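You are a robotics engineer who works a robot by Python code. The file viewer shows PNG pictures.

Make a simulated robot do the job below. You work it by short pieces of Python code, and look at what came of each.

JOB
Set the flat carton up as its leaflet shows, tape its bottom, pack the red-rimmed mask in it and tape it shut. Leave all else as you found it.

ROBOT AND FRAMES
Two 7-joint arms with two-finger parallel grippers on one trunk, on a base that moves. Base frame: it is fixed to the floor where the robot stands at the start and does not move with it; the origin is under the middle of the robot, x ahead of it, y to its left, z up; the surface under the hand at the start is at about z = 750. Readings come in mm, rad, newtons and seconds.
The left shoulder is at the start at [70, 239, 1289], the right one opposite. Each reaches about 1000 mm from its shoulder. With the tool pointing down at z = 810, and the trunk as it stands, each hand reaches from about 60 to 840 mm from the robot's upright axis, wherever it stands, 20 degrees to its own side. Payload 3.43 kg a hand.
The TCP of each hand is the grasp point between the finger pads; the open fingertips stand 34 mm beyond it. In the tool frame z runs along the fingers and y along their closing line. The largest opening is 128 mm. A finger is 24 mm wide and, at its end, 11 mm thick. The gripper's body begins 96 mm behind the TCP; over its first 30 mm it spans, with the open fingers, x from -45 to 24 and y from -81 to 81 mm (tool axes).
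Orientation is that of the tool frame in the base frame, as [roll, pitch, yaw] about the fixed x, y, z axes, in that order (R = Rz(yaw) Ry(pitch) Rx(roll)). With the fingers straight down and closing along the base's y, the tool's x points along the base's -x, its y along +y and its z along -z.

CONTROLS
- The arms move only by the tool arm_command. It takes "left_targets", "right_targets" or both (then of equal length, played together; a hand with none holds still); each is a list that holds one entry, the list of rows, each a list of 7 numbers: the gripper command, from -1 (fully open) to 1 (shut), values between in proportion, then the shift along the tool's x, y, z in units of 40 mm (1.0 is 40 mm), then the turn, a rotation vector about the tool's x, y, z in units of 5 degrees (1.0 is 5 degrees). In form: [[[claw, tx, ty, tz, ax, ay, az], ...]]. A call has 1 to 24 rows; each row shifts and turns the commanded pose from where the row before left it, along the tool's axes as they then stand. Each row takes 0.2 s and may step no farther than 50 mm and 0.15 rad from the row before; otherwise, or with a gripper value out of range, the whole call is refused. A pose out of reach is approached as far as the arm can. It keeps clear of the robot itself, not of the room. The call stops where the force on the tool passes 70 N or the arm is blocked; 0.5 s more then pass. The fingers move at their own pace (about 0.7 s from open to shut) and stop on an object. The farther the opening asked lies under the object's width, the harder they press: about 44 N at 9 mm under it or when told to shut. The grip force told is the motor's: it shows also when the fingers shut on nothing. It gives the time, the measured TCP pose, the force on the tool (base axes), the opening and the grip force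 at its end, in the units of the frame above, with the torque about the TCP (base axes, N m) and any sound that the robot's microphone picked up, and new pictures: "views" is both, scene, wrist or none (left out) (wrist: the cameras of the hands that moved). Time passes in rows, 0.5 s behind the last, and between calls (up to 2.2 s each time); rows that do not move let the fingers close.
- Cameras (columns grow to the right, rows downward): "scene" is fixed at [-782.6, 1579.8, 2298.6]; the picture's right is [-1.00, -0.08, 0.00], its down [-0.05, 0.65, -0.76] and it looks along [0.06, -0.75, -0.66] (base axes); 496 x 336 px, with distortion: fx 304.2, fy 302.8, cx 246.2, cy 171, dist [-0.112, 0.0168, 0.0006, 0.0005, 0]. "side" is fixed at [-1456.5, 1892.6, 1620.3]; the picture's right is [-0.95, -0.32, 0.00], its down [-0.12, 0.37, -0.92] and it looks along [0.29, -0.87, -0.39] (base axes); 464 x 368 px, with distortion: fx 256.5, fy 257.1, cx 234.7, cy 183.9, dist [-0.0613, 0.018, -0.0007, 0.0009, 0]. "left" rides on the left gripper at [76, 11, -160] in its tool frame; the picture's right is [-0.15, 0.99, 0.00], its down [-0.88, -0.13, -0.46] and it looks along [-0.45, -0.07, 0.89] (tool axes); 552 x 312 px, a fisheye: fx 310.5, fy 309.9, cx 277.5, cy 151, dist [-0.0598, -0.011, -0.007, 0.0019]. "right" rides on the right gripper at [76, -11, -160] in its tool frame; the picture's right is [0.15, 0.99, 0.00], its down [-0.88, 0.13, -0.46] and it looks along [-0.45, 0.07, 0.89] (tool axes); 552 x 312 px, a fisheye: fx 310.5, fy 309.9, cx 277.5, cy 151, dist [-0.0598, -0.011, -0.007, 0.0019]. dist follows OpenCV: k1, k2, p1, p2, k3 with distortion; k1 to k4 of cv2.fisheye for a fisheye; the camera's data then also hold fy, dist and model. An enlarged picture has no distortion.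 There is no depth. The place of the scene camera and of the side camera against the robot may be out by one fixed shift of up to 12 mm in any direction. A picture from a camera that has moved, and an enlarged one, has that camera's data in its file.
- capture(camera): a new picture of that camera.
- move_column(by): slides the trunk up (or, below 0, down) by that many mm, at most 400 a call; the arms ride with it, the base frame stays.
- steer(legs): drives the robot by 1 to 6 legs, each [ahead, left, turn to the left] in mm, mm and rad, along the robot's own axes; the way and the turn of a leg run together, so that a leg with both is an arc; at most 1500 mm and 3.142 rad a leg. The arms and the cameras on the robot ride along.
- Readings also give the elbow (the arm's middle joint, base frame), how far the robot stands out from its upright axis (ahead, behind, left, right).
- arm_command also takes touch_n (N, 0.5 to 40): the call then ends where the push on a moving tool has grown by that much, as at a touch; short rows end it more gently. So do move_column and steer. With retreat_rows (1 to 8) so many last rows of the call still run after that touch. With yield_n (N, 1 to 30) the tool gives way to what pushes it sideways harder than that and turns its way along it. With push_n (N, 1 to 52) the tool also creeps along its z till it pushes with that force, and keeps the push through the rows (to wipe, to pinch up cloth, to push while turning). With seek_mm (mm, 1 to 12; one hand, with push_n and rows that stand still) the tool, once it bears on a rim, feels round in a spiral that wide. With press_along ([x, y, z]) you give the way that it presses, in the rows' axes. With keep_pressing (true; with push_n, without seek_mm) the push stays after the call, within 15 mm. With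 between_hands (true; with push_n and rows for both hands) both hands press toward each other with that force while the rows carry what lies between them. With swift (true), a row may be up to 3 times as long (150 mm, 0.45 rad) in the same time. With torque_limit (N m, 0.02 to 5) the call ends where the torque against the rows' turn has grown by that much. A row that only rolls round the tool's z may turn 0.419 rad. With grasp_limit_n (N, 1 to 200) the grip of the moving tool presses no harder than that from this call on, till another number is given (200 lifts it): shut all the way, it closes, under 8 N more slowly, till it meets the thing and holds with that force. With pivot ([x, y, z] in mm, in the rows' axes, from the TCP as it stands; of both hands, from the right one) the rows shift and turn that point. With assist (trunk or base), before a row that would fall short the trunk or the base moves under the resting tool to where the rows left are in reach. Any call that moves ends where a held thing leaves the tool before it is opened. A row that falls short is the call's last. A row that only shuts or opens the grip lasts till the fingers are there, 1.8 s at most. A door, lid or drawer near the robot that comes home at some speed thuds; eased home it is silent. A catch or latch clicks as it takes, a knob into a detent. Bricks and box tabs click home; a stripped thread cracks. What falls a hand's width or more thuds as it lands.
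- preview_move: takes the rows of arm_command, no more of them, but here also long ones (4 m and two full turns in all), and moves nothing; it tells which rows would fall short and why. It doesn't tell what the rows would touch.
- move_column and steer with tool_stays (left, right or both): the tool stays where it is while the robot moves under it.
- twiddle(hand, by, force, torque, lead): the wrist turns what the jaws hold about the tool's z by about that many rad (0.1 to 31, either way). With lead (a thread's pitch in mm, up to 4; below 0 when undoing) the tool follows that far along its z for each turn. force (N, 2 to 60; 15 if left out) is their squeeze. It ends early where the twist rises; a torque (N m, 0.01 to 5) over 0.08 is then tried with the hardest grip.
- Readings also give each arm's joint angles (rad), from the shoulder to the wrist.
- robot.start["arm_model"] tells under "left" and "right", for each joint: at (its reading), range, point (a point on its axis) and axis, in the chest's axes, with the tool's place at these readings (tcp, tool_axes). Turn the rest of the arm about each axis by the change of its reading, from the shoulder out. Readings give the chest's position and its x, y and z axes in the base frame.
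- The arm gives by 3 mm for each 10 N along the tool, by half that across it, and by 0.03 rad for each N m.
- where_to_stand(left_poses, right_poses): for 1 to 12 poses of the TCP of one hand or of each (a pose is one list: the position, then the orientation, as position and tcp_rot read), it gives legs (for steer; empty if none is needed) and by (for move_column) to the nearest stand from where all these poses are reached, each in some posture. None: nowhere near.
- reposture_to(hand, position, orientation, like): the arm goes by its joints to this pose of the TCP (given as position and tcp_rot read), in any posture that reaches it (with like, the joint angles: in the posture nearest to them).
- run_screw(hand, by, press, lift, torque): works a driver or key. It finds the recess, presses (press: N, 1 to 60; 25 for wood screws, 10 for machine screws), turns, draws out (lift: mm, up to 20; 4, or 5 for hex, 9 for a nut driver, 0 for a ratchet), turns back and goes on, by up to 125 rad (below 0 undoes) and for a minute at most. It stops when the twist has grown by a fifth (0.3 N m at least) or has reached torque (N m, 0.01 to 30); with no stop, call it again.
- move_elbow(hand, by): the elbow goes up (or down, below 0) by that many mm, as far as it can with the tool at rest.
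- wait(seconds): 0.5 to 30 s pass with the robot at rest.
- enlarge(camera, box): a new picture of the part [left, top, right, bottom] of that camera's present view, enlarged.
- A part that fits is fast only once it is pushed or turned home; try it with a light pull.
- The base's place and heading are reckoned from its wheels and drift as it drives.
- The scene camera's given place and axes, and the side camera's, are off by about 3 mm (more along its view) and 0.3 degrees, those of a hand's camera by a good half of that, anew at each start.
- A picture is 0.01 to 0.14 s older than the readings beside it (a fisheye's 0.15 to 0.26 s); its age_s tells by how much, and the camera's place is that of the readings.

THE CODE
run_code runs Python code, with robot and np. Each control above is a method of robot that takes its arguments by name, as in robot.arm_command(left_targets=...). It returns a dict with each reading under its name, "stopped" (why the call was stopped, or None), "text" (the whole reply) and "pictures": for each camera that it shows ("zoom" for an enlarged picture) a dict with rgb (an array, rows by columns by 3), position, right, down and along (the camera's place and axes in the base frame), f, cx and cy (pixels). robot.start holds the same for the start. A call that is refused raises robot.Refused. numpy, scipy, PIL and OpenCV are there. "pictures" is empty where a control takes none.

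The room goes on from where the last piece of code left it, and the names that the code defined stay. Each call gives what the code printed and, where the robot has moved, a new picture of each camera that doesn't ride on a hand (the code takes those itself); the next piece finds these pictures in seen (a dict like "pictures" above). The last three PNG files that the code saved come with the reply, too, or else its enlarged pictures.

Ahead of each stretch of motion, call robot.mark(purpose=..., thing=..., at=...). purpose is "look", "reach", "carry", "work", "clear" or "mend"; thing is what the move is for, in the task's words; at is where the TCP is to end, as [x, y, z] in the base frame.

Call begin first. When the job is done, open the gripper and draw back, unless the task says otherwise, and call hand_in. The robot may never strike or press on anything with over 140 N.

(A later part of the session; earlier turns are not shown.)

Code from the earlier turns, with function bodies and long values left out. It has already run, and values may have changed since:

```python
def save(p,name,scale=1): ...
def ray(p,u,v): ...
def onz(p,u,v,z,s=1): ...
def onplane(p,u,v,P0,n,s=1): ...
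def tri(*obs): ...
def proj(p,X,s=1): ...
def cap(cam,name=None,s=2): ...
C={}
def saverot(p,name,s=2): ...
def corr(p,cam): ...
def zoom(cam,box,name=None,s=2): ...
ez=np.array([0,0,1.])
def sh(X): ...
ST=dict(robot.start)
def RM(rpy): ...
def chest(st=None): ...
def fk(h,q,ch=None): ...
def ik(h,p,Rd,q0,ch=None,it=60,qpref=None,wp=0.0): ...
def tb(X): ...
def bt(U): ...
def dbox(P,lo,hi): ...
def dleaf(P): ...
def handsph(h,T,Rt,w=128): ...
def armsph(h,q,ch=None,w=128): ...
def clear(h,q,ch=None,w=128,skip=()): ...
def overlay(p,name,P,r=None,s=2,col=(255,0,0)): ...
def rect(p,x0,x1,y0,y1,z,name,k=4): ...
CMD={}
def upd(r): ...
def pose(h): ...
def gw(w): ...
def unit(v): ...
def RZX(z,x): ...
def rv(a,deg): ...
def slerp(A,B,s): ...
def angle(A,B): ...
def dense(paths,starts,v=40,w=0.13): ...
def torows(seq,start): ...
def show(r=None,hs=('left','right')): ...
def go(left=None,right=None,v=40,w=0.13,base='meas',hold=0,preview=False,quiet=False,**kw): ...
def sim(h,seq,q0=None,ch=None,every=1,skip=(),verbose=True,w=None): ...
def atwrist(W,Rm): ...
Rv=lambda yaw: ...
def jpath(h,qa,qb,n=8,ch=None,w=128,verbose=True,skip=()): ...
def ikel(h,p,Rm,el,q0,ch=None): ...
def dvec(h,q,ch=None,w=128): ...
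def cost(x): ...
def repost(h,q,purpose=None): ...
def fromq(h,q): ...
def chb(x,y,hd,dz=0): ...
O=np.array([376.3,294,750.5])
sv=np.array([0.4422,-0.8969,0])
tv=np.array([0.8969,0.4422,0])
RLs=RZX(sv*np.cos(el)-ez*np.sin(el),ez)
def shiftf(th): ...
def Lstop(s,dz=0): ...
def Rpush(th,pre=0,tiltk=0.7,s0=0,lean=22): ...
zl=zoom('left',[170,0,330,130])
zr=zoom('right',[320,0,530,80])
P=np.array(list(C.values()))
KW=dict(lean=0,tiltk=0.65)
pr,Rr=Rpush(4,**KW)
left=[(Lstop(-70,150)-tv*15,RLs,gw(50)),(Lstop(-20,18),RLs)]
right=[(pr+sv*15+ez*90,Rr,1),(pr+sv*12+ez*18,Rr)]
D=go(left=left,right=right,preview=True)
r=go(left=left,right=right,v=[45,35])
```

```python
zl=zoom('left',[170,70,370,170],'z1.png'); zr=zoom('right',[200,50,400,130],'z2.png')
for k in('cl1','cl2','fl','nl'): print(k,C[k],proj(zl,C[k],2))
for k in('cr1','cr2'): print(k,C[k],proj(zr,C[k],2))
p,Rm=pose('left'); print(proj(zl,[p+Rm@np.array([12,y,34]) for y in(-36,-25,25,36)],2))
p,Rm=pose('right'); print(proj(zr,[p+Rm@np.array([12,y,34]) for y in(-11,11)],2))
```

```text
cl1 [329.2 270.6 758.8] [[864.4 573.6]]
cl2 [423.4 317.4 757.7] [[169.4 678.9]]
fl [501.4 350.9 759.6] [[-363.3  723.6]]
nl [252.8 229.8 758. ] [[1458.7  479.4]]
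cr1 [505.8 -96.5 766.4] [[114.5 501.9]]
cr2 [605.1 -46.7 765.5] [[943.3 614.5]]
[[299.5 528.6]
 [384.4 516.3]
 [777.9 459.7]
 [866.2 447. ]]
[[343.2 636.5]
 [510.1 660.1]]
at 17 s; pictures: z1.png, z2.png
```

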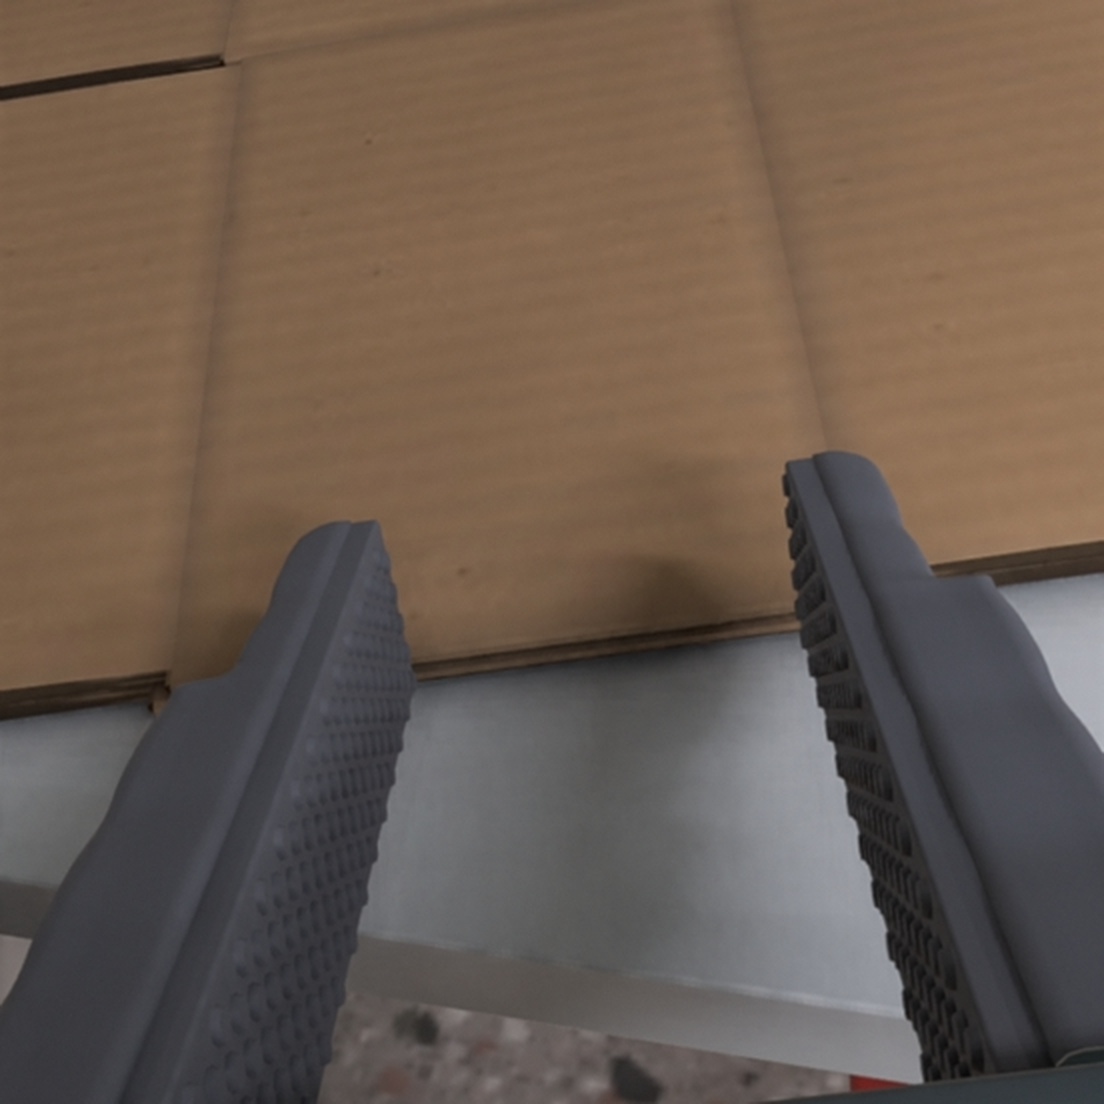

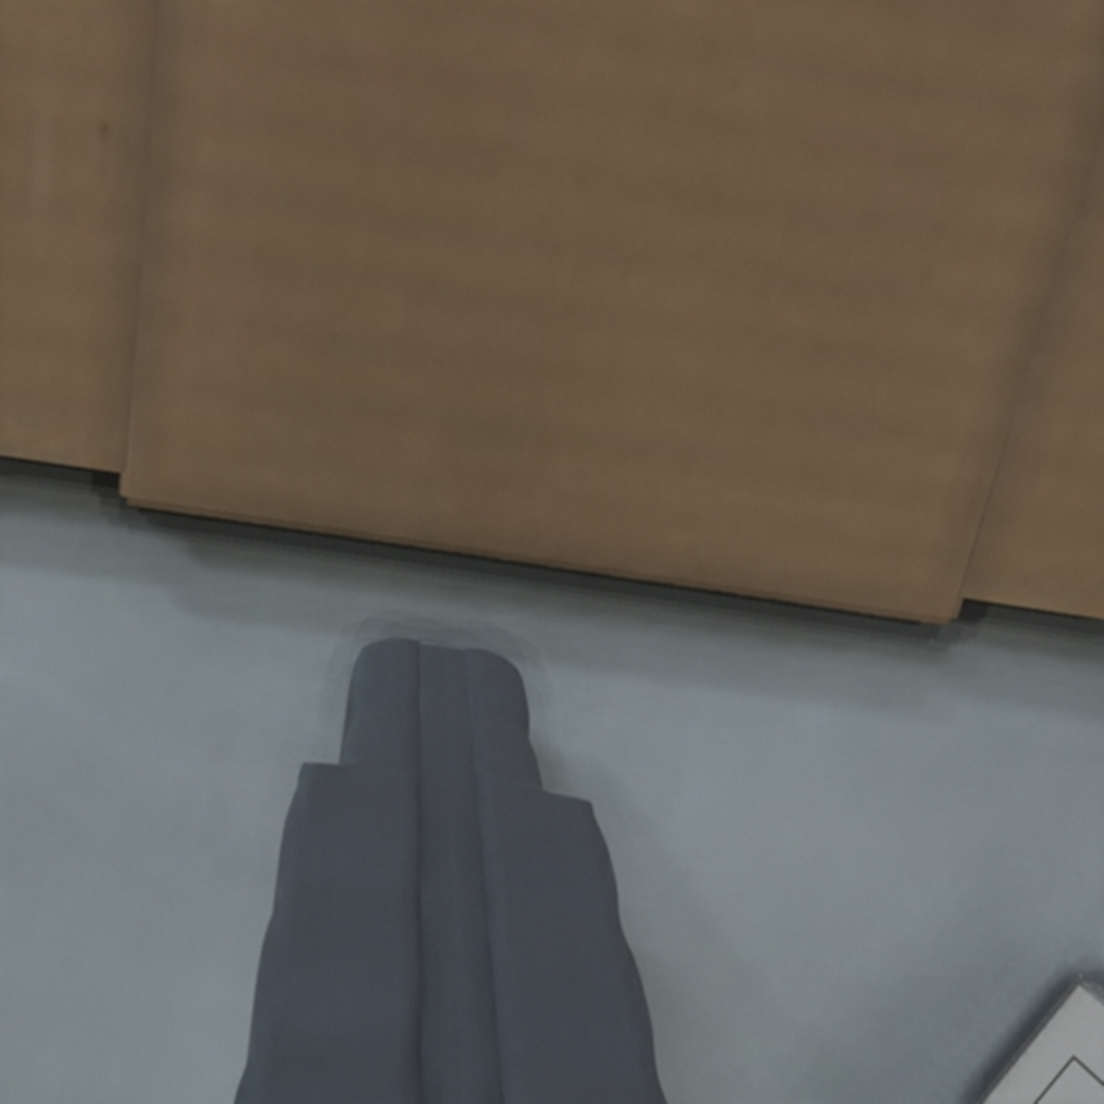

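```python
robot.mark(purpose='reach',thing='flat carton, its two folded edges',at=Lstop(-3,0).tolist())
r=go(left=[(Lstop(-5,5),RLs),(Lstop(-3,-3),RLs)],right=[(pr+sv*6-ez*0,Rr),(pr+sv*4-ez*3.5,Rr)],v=[8,3],touch_n=4)
def lowL():
    p,Rm=pose('left'); return [(p+Rm@np.array([-12,y,34])-O)@np.stack([sv,tv,ez],1) for y in(-28,28)]
def tipR():
    p,Rm=pose('right'); return (p+Rm@np.array([12,0,34])-O)@np.stack([sv,tv,ez],1)
print(lowL(),tipR()); print(CMD['left'][0],CMD['right'][0])
```

```text
t 19.3 stopped: stopped in row 6 (left hand): the force on the tool changed by as much as was asked; the commanded pose now lies on the row's line, as far along as the tool got {"left joints allow a turn about the tool's z of": [0.873, -5.934], "right joints allow a turn about the tool's z of": [4.189, -2.443], 'stopped in row 6 (left hand)': "the force on the tool changed by as much as was asked; the commanded pose now lies on the row's line, as far along as the tool got"}
  left [349.9 316.3 775.1] z [0.4, -0.81, -0.42] x [0.19, -0.38, 0.91] F [-0.2, 1.1, 1.6] T [0.02, 0.0, -0.02] w 50.0 0.1 elb [113.4, 498.7, 1186.2] q [0.77, 0.97, -1.98, 1.17, 0.29, 0.91, -2.73]
  right [548.7 -92.9 786.2] z [-0.0, -0.0, -1.0] x [-0.44, 0.9, -0.0] F [-0.4, 0.3, -0.3] T [0.01, 0.01, -0.03] w 0.0 34.0 elb [428.5, -401.5, 1111.3] q [0.81, 0.39, -1.38, 1.46, -2.26, 1.38, -0.74]
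[array([-5.9, 14.2, -0.6]), array([ -5.9, -41.8,  -0.7])] [411.2 -16.5   1.7]
[349.9 316.3 775.1] [548.7 -92.9 786.2]
at 19 s; pictures: scene, side
```

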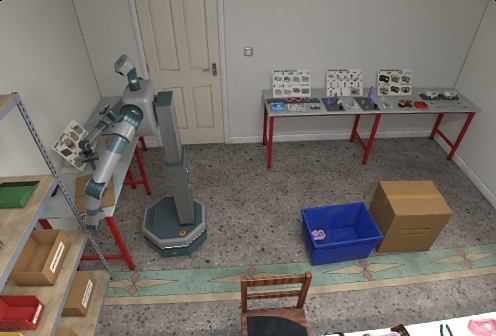

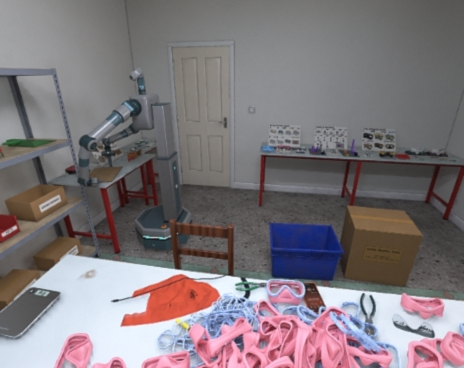

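```python
robot.mark(purpose='work',thing='flat carton: press its folded edges together to open it',at=[470,35,910])
pl,_=pose('left'); prr,_=pose('right')
r=go(left=[(pl+ez*1.5+sv*1,RLs),(pl+ez*1.5+sv*3,RLs),(pl+ez*1.5+sv*3,RLs)],right=[(prr-sv*2,Rr),(prr-sv*4,Rr),(prr-sv*13,Rr)],v=[3,3,1.5],touch_n=10)
print(lowL(),tipR())
zoom('side',[78,150,130,195],'z1.png'); PL=cap('left','l.png');
```

```text
t 21.2 stopped: None {"left joints allow a turn about the tool's z of": [0.873, -5.934], "right joints allow a turn about the tool's z of": [4.189, -2.443]}
  left [348.  316.5 776.7] z [0.4, -0.81, -0.43] x [0.19, -0.39, 0.9] F [-3.4, 7.2, 1.1] T [0.09, 0.14, -0.15] w 50.0 0.2 elb [113.8, 500.9, 1188.4] q [0.78, 0.97, -1.98, 1.18, 0.29, 0.9, -2.72]
  right [544.7 -85.1 787.4] z [0.01, -0.01, -1.0] x [-0.44, 0.9, -0.01] F [3.6, -9.1, 1.1] T [-0.22, -0.12, 0.0] w 0.0 34.5 elb [428.8, -393.4, 1107.0] q [0.81, 0.37, -1.39, 1.47, -2.28, 1.39, -0.72]
[array([-7.2, 12.6,  0.8]), array([ -7.3, -43.4,   0.6])] [402.8 -16.5   2.8]
at 21 s; pictures: scene, side, z1.png, l.png
```

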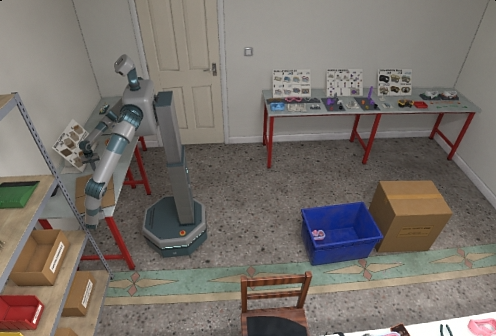

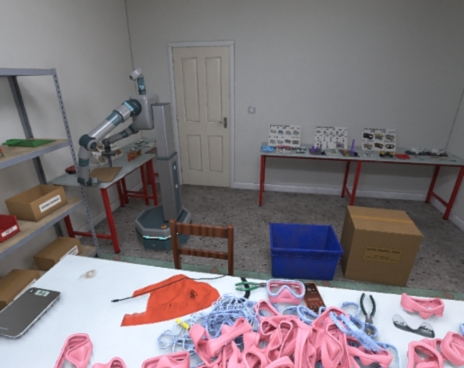

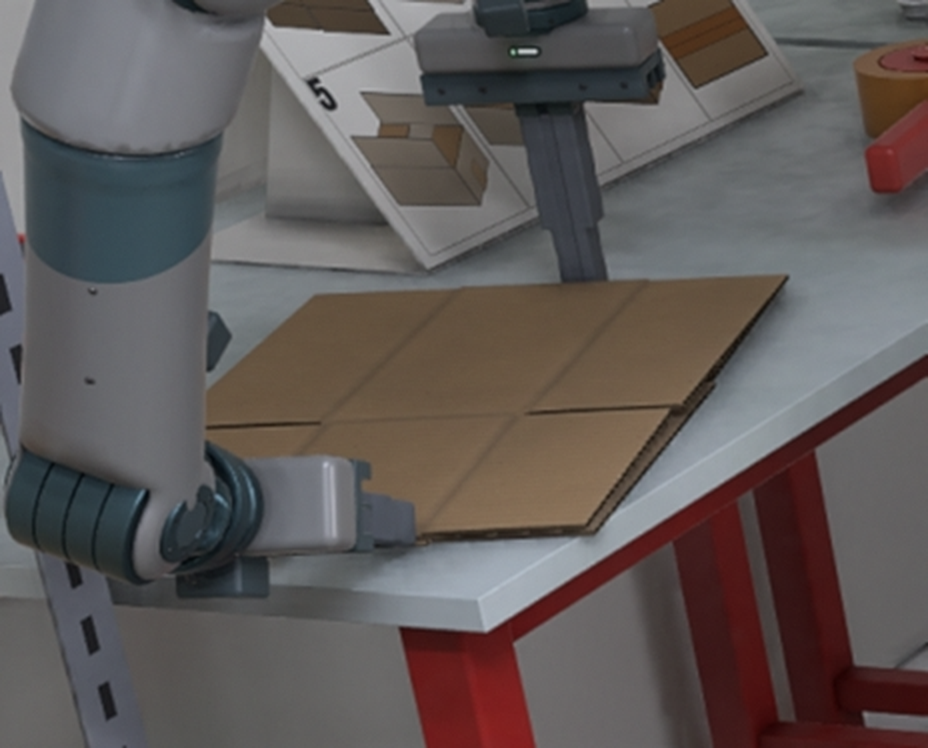

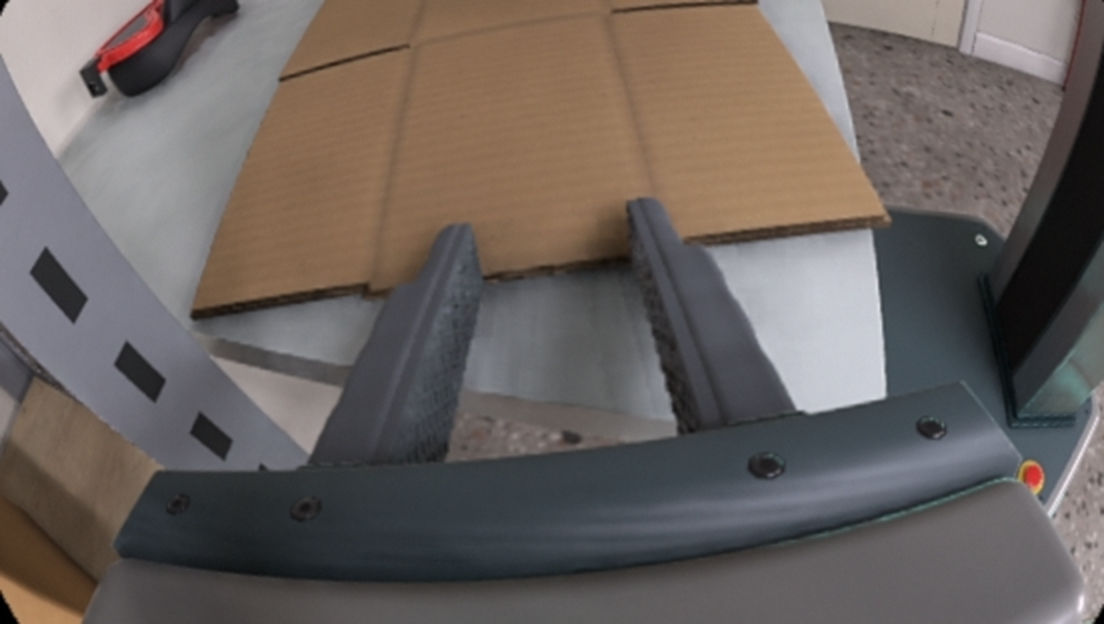

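```python
def Rp(th,pre):
    p,Rm=Rpush(th,pre=pre,**KW); return (p+Rm[:,2]*4,Rm)
print(CMD['right'][0],Rp(4,8.4)[0],CMD['left'][0],Lstop(0,-1))
r=go(right=[Rp(8,8),Rp(13,7.5),Rp(19,7),Rp(25,6),Rp(30,5)],v=16,base='cmd',hold=2)
show(hs=['left']); print(lowL(),tipR())
zoom('side',[78,145,135,195],'z1.png'); PL=cap('left','l.png'); PR=cap('right','r.png')
```

```text
[543.  -81.2 786.2] [544.2 -80.5 786. ] [351.2 313.6 776.6] [350.2 312.9 776.7]
t 23.1 stopped: None {'left_mean force': [-7.09, 13.98, 2.15], 'right_mean force': [7.75, -15.82, 2.91], "right joints allow a turn about the tool's z of": [4.014, -2.618]}
  right [540.4 -71.  861.5] z [0.06, -0.12, -0.99] x [-0.44, 0.89, -0.14] F [7.6, -14.6, 3.0] T [-0.45, -0.23, -0.01] w 0.0 34.6 elb [454.8, -375.0, 1137.5] q [0.91, 0.34, -1.42, 1.61, -2.28, 1.62, -0.58]
  left [346.2 322.  776.3] z [0.4, -0.81, -0.43] x [0.19, -0.39, 0.9] F [-7.9, 14.5, 2.2] T [0.2, 0.14, -0.17] w 50.0 0.3 elb [112.8, 505.1, 1191.2] q [0.78, 0.98, -1.99, 1.18, 0.28, 0.9, -2.72]
[array([-13. ,  13.5,   0.3]), array([-13. , -42.5,   0.1])] [392.7 -14.1  75.7]
at 23 s; pictures: scene, side, z1.png, l.png, r.png
```

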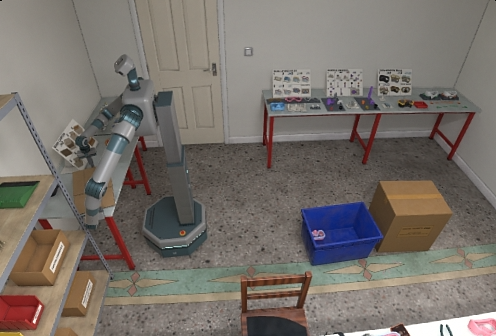

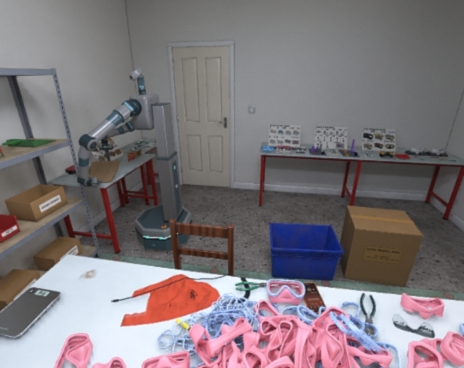

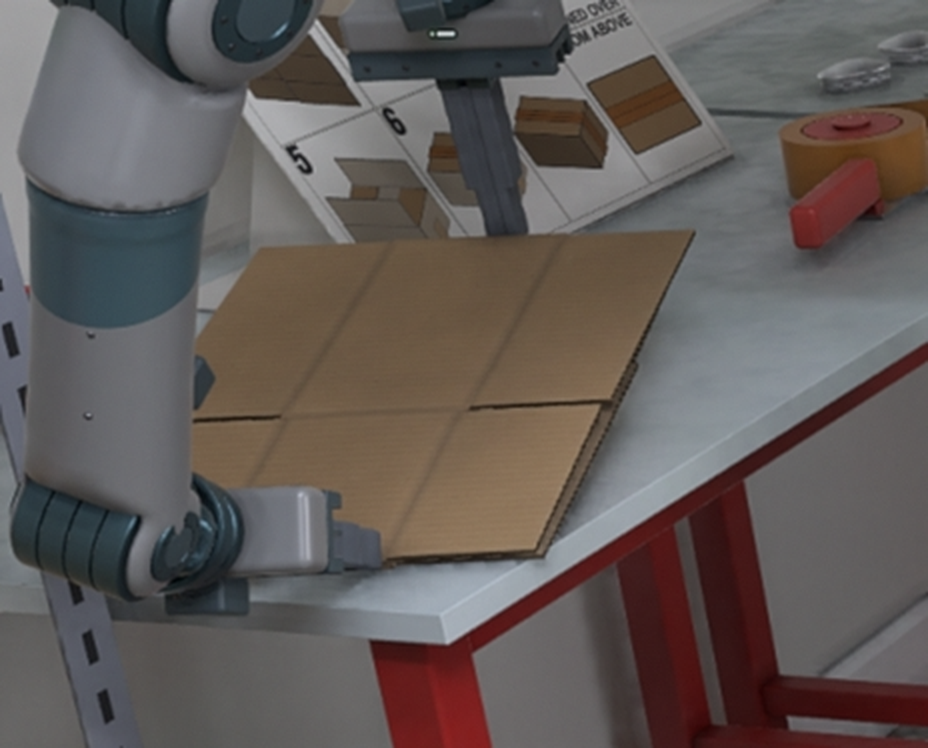

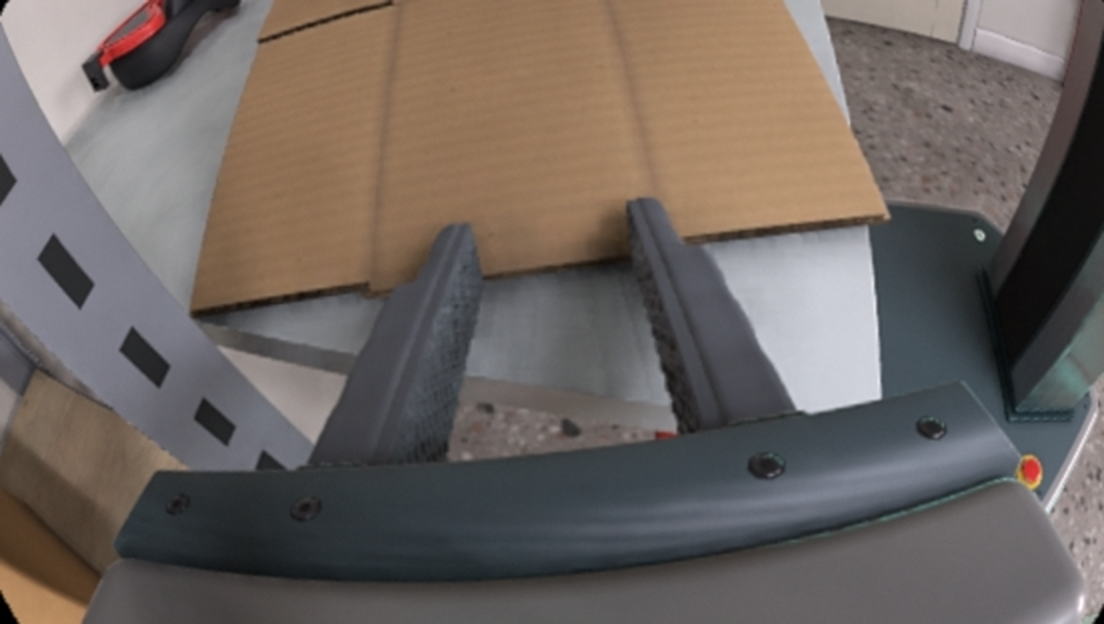

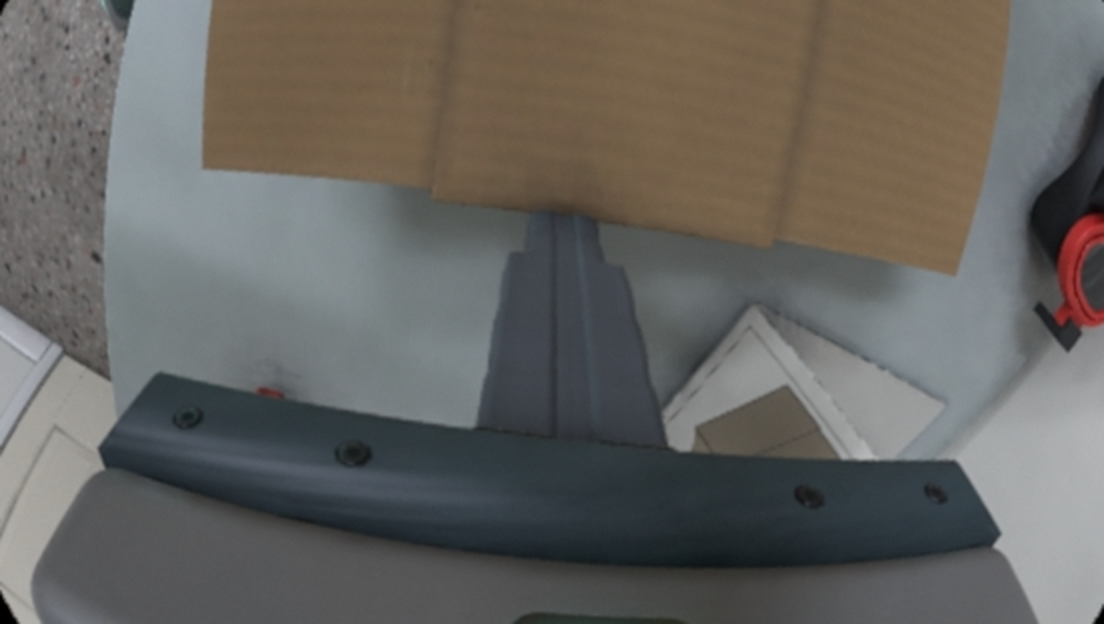

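```python
def Fm(h): return np.array(ST.get(h+'_mean force',ST[h+'_contact_force']))
def diag():
    a=np.mean(lowL(),0); b=tipR(); return np.hypot(b[0]-a[0]-2,b[2]+9-a[2]-5)
print(diag())
pre=5; Fp=17.9
for i in range(3):
    pre+=9
    r=go(right=[Rp(30,pre)],v=3,base='cmd',hold=2,quiet=True)
    F=np.linalg.norm(Fm('right')); print(pre,Fm('right'),round(F,1),diag(),lowL()[0],tipR(),r['stopped'])
    if F<Fp+3 or r['stopped']: break
    Fp=F
zoom('side',[78,145,135,195],'z1.png'); PL=cap('left','l.png'); PR=cap('right','r.png')
```

```text
411.4927627276
14 [ 12.  -23.1   4. ] 26.3 411.3992922624624 [-16.6  12.8  -0.2] [389.5 -13.6  73. ] None
23 [ 15.9 -30.8   5.5] 35.1 410.0549340452118 [-20.7  13.6  -0.2] [384.3 -13.5  71.5] None
32 [ 13.6 -30.5  13.1] 35.9 400.94737656368835 [-20.6  13.6   0. ] [374.9 -13.6  73.3] None
at 27 s; pictures: scene, side, z1.png, l.png, r.png
```

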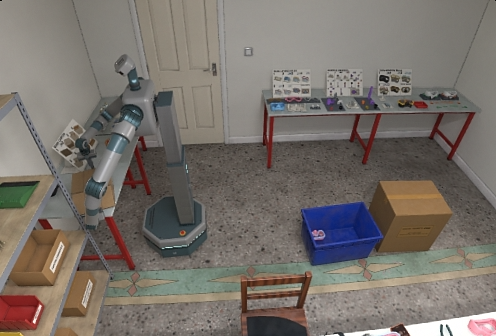

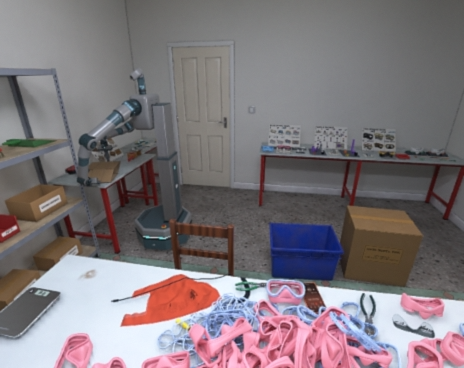

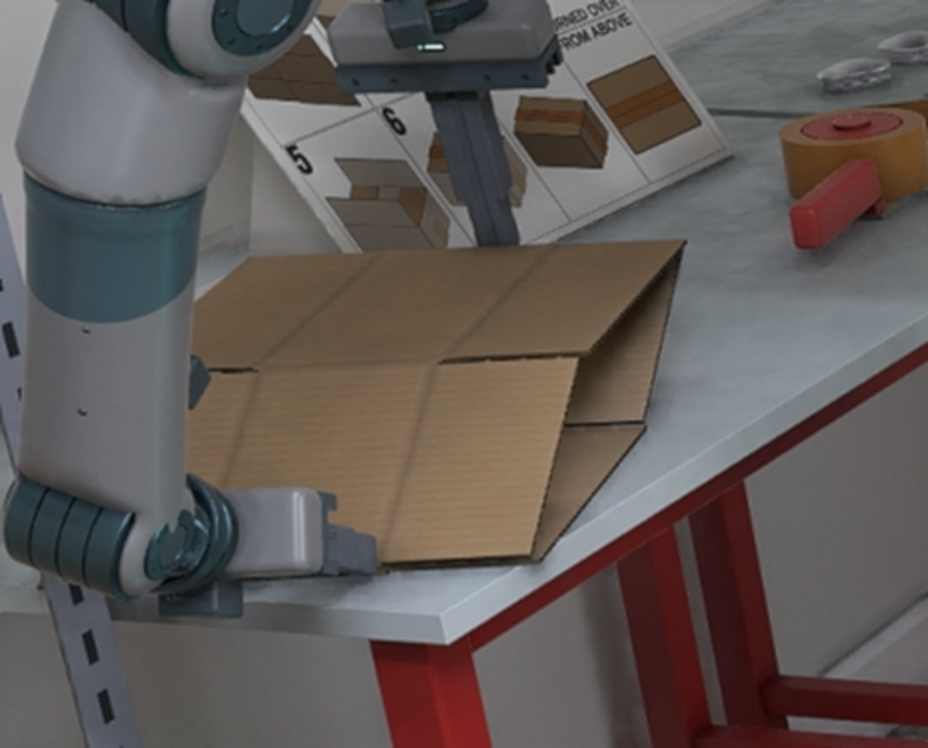

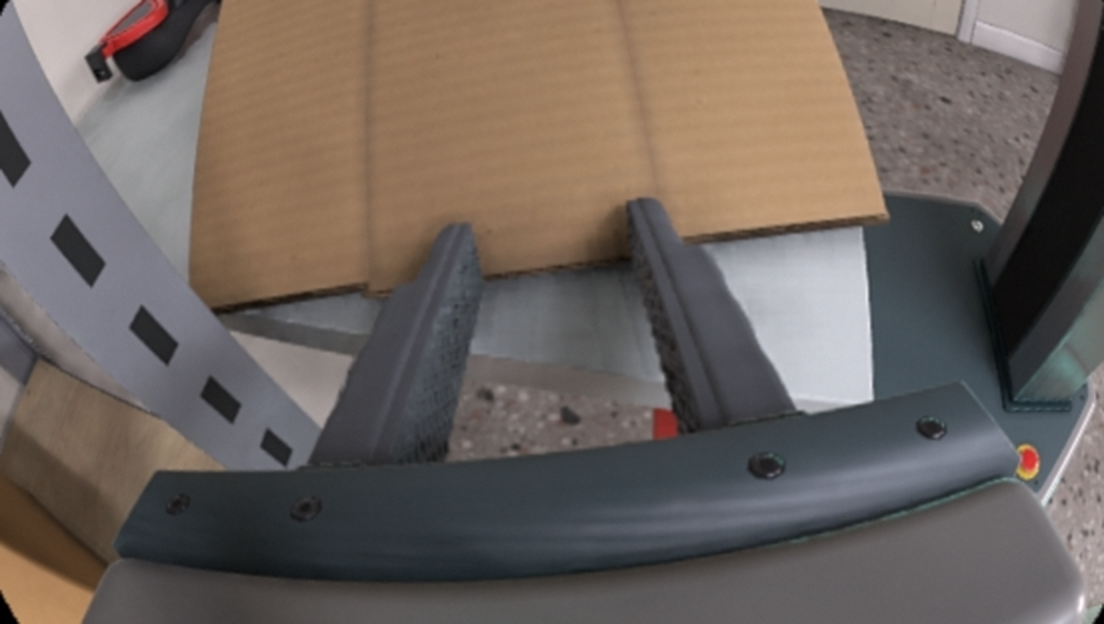

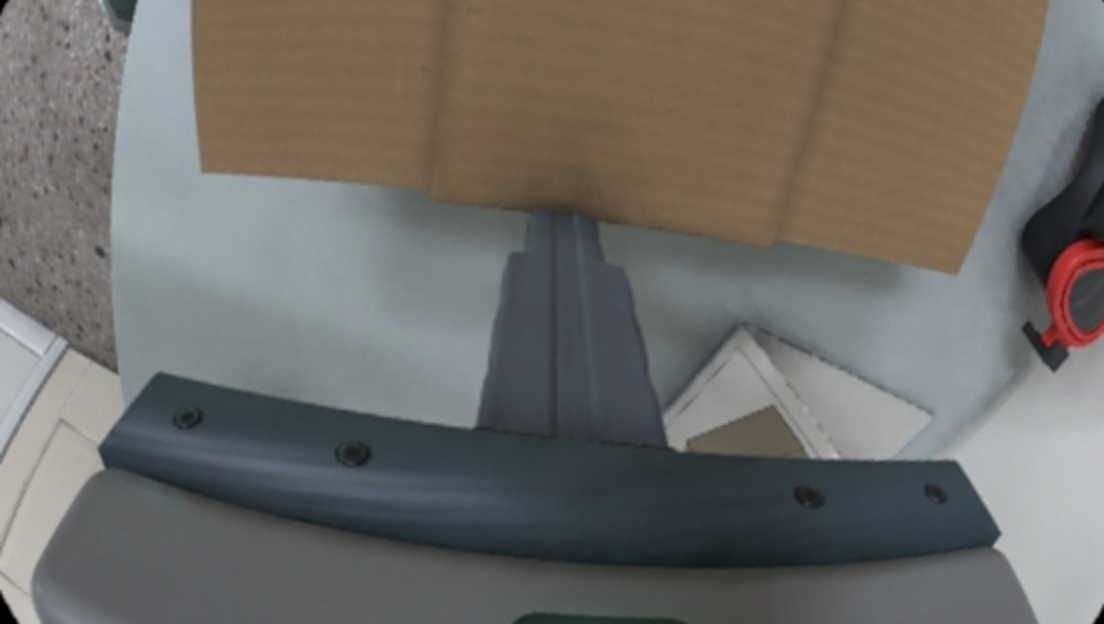

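```python
seq=[(35,27),(40,21),(46,15),(53,11),(60,9)]
r=go(left=[(Lstop(shiftf(t),-0.7),RLs) for t,_ in seq],right=[Rp(t,p) for t,p in seq],v=14,base='cmd',hold=2)
print(lowL(),tipR())
zoom('side',[78,140,138,195],'z1.png'); PL=cap('left','l.png'); PR=cap('right','r.png')
```

```text
t 28.9 stopped: None {'left_mean force': [-1.81, 4.08, -0.57], 'right_mean force': [1.28, -3.86, 3.22], "left joints allow a turn about the tool's z of": [1.047, -6.109], "right joints allow a turn about the tool's z of": [3.665, -2.793]}
  left [372.7 244.4 777.9] z [0.4, -0.81, -0.43] x [0.19, -0.39, 0.9] F [-1.7, 2.9, -1.5] T [0.02, 0.0, -0.02] w 50.0 0.0 elb [127.9, 491.4, 1182.1] q [0.77, 0.93, -1.93, 1.33, 0.29, 0.71, -2.73]
  right [529.5 -72.6 921.9] z [0.11, -0.22, -0.97] x [-0.43, 0.87, -0.25] F [1.2, -3.9, 2.5] T [-0.05, -0.01, -0.01] w 0.0 34.0 elb [479.1, -359.7, 1175.2] q [1.03, 0.31, -1.5, 1.72, -2.21, 1.78, -0.44]
[array([68.4,  3. ,  2.1]), array([ 68.5, -53. ,   1.9])] [393.5 -24.6 135.5]
at 29 s; pictures: scene, side, z1.png, l.png, r.png
```

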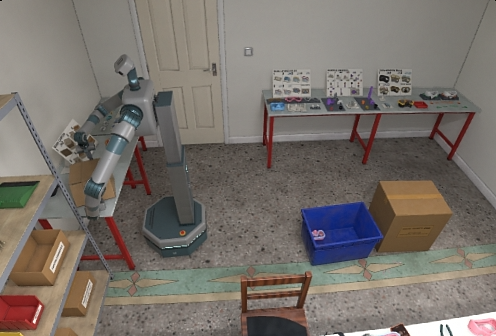

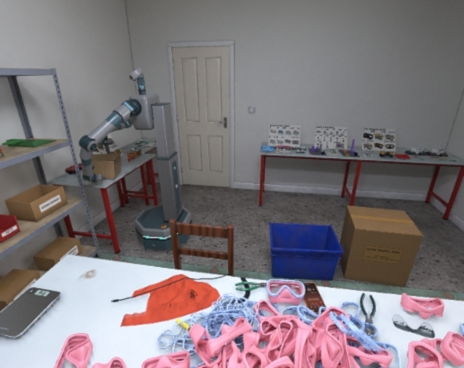

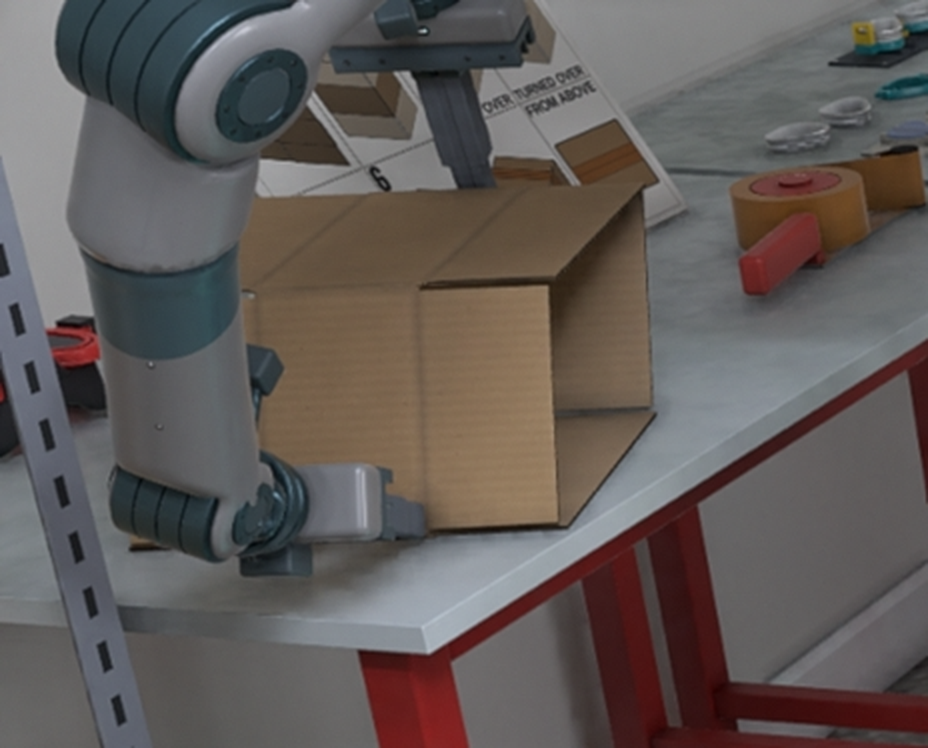

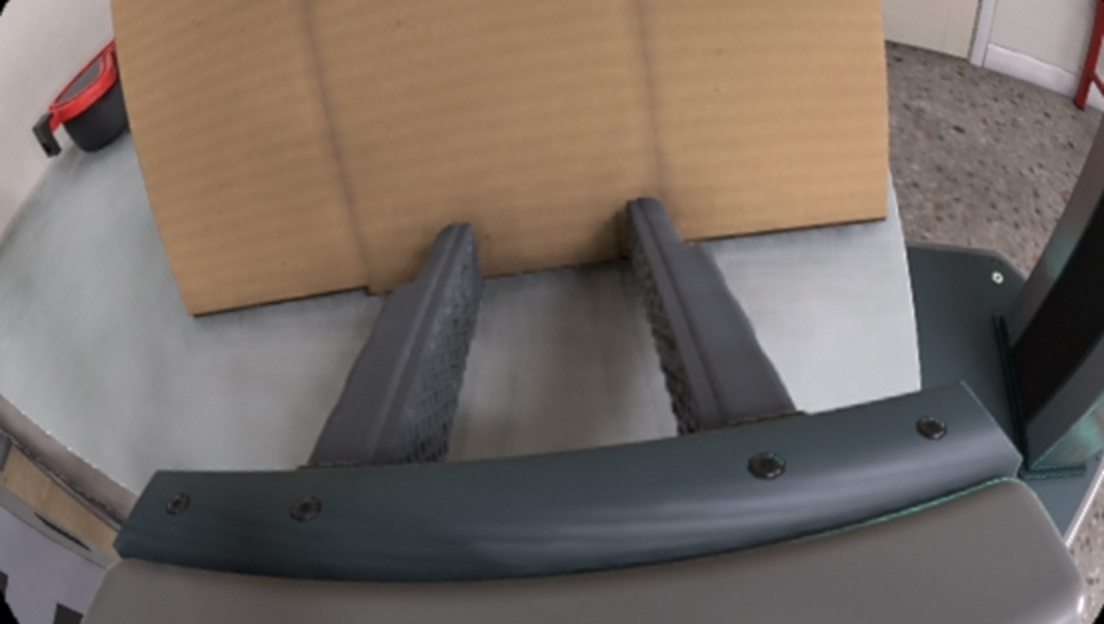

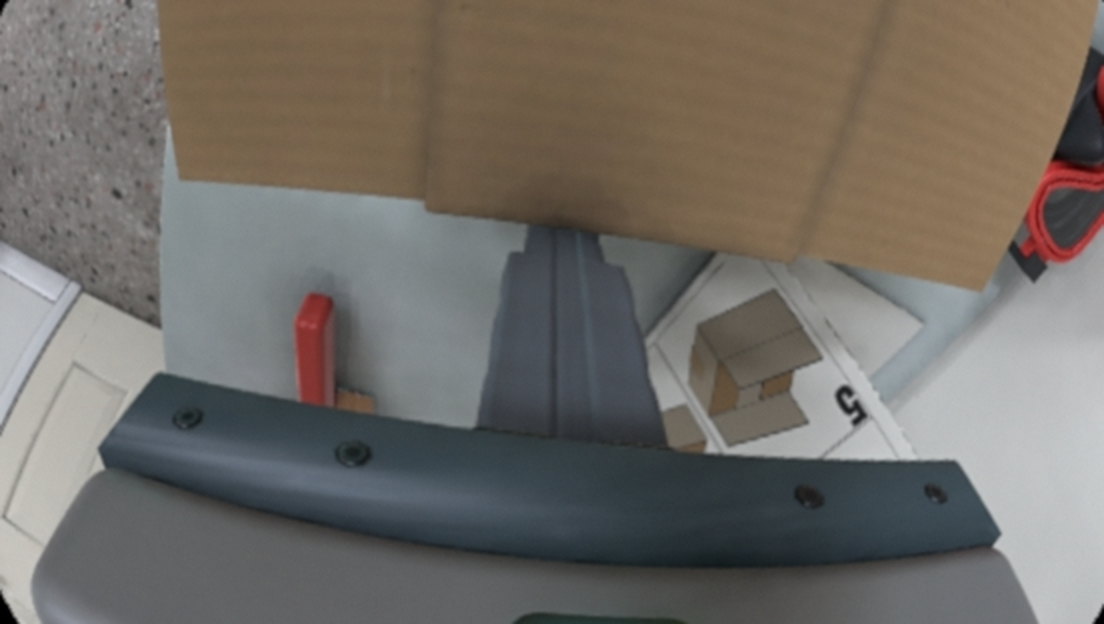

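```python
def Rp(th,pre,off=1):
    p,Rm=Rpush(th,pre=pre,**KW); return (p+Rm[:,2]*off,Rm)
seq=[(68,8),(76,7),(84,6),(92,6),(100,6),(108,6),(115,6)]
left=[(Lstop(shiftf(t),-1),RLs) for t,_ in seq]; right=[Rp(t,p) for t,p in seq]
go(left=left,right=right,v=16,base='cmd',preview=True)
r=go(left=left,right=right,v=16,base='cmd',hold=2)
print(lowL(),tipR())
zd2=zoom('side',[78,140,138,195],'z1.png'); PL=cap('left','l.png'); PR=cap('right','r.png')
```

```text
13 rows: every row is in reach
t 32.9 stopped: None {'left_mean force': [-0.27, 1.0, -0.82], 'right_mean force': [0.46, -0.8, 0.45], "left joints allow a turn about the tool's z of": [1.047, -6.109], "right joints allow a turn about the tool's z of": [3.316, -2.793]}
  left [391.6 199.6 776. ] z [0.4, -0.81, -0.42] x [0.18, -0.38, 0.91] F [-0.9, -0.7, -0.5] T [-0.01, 0.02, 0.01] w 50.0 0.1 elb [135.3, 479.7, 1164.4] q [0.75, 0.89, -1.87, 1.38, 0.28, 0.61, -2.72]
  right [481.6  10.7 931.3] z [0.2, -0.4, -0.9] x [-0.4, 0.8, -0.44] F [0.8, -0.8, 0.2] T [-0.04, -0.03, 0.0] w 0.0 33.5 elb [496.2, -215.7, 1246.9] q [1.26, -0.01, -1.86, 1.57, -1.97, 1.75, -0.15]
[array([117.1,   0.1,   0.3]), array([117.2, -55.9,   0.2])] [305.  -30.7 145. ]
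at 33 s; pictures: scene, side, z1.png, l.png, r.png
```

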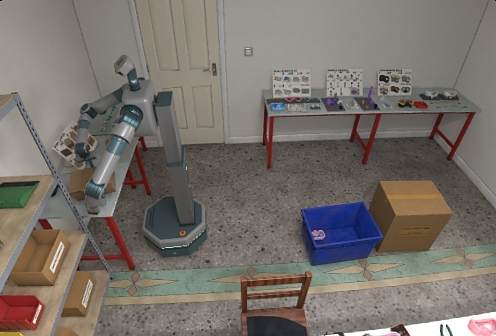

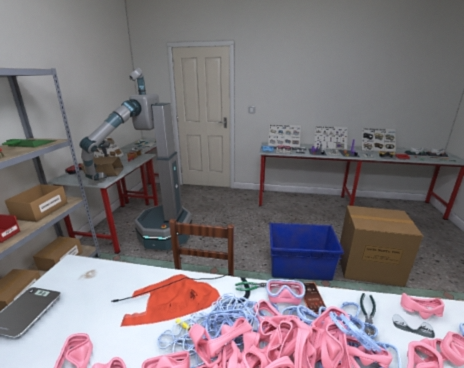

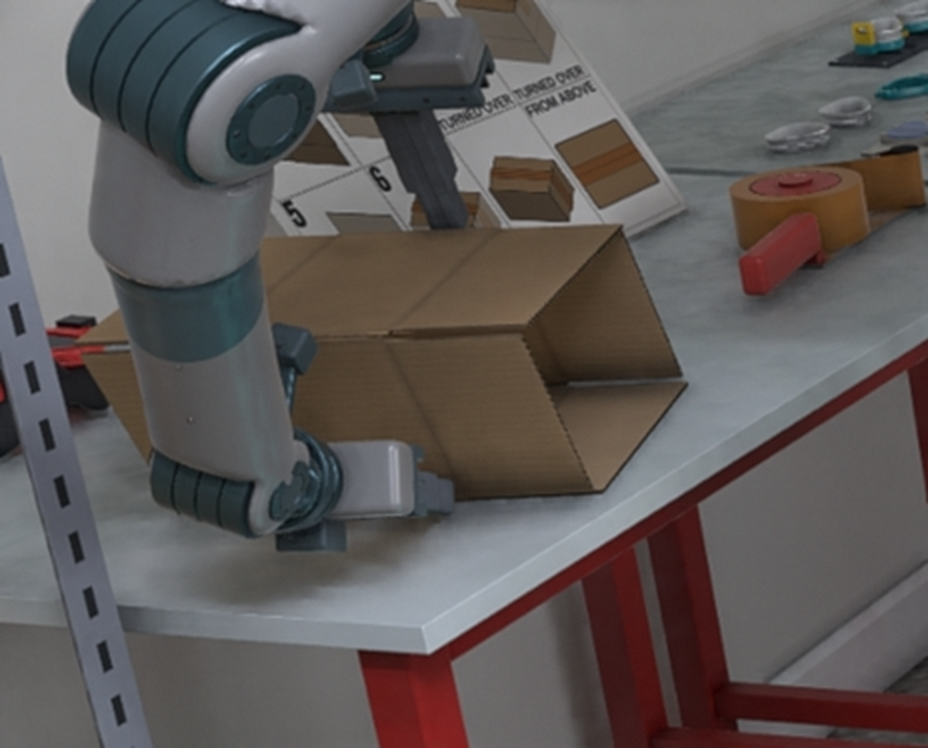

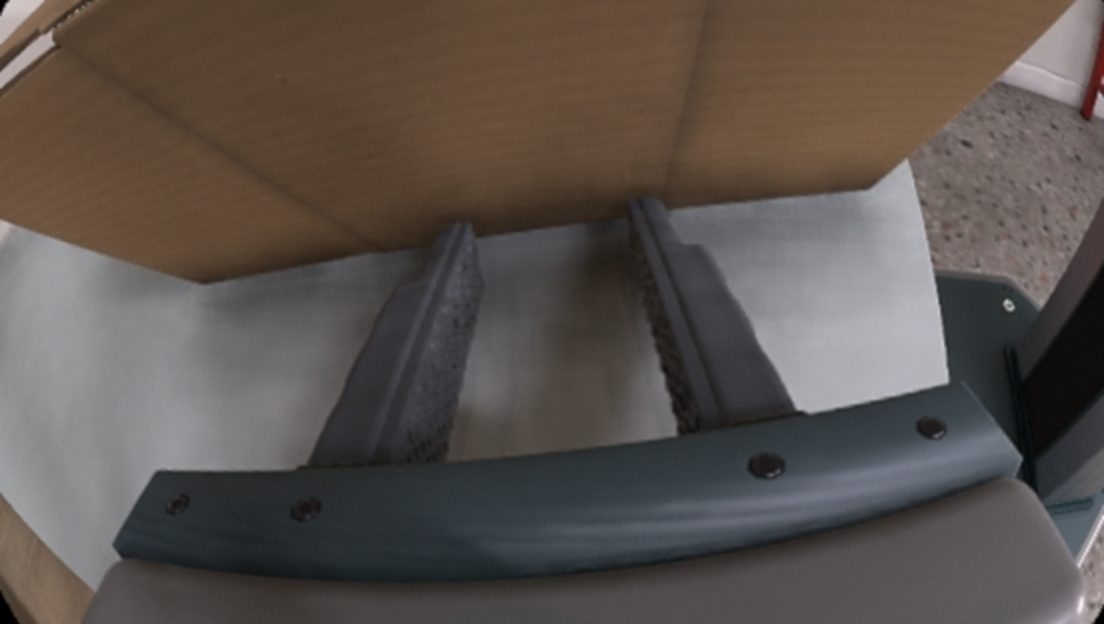

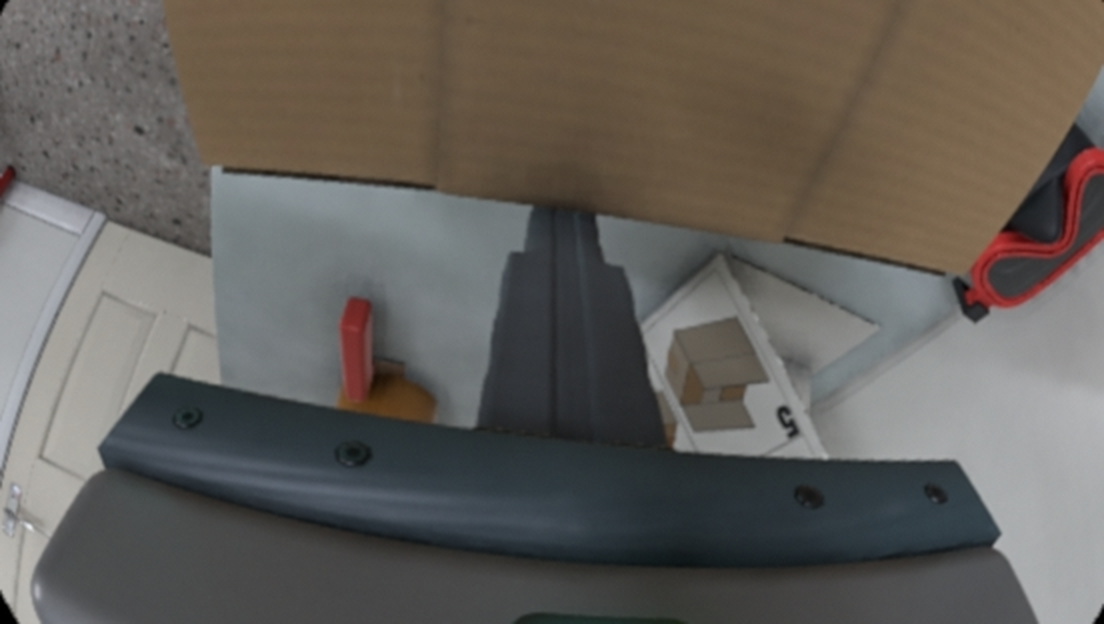

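```python
seq=[(108,4),(100,2),(92,0),(85,0)]
r=go(right=[Rp(t,p,5) for t,p in seq],v=16,base='cmd',hold=2)
print(tipR())
zd2=zoom('side',[78,140,138,195],'z1.png'); PL=cap('left','l.png'); PR=cap('right','r.png')
```

```text
t 34.9 stopped: None {'left_mean force': [-0.25, -0.22, 0.05], 'right_mean force': [0.06, -0.34, 0.29], "right joints allow a turn about the tool's z of": [3.316, -2.793]}
  right [517.  -63.4 946.8] z [0.16, -0.31, -0.94] x [-0.42, 0.84, -0.35] F [0.2, -0.6, 0.2] T [-0.04, 0.02, 0.0] w 0.0 34.3 elb [523.0, -312.7, 1264.9] q [1.3, 0.22, -1.83, 1.74, -1.98, 1.66, -0.22]
[383.4 -31.6 160.3]
at 35 s; pictures: scene, side, z1.png, l.png, r.png
```

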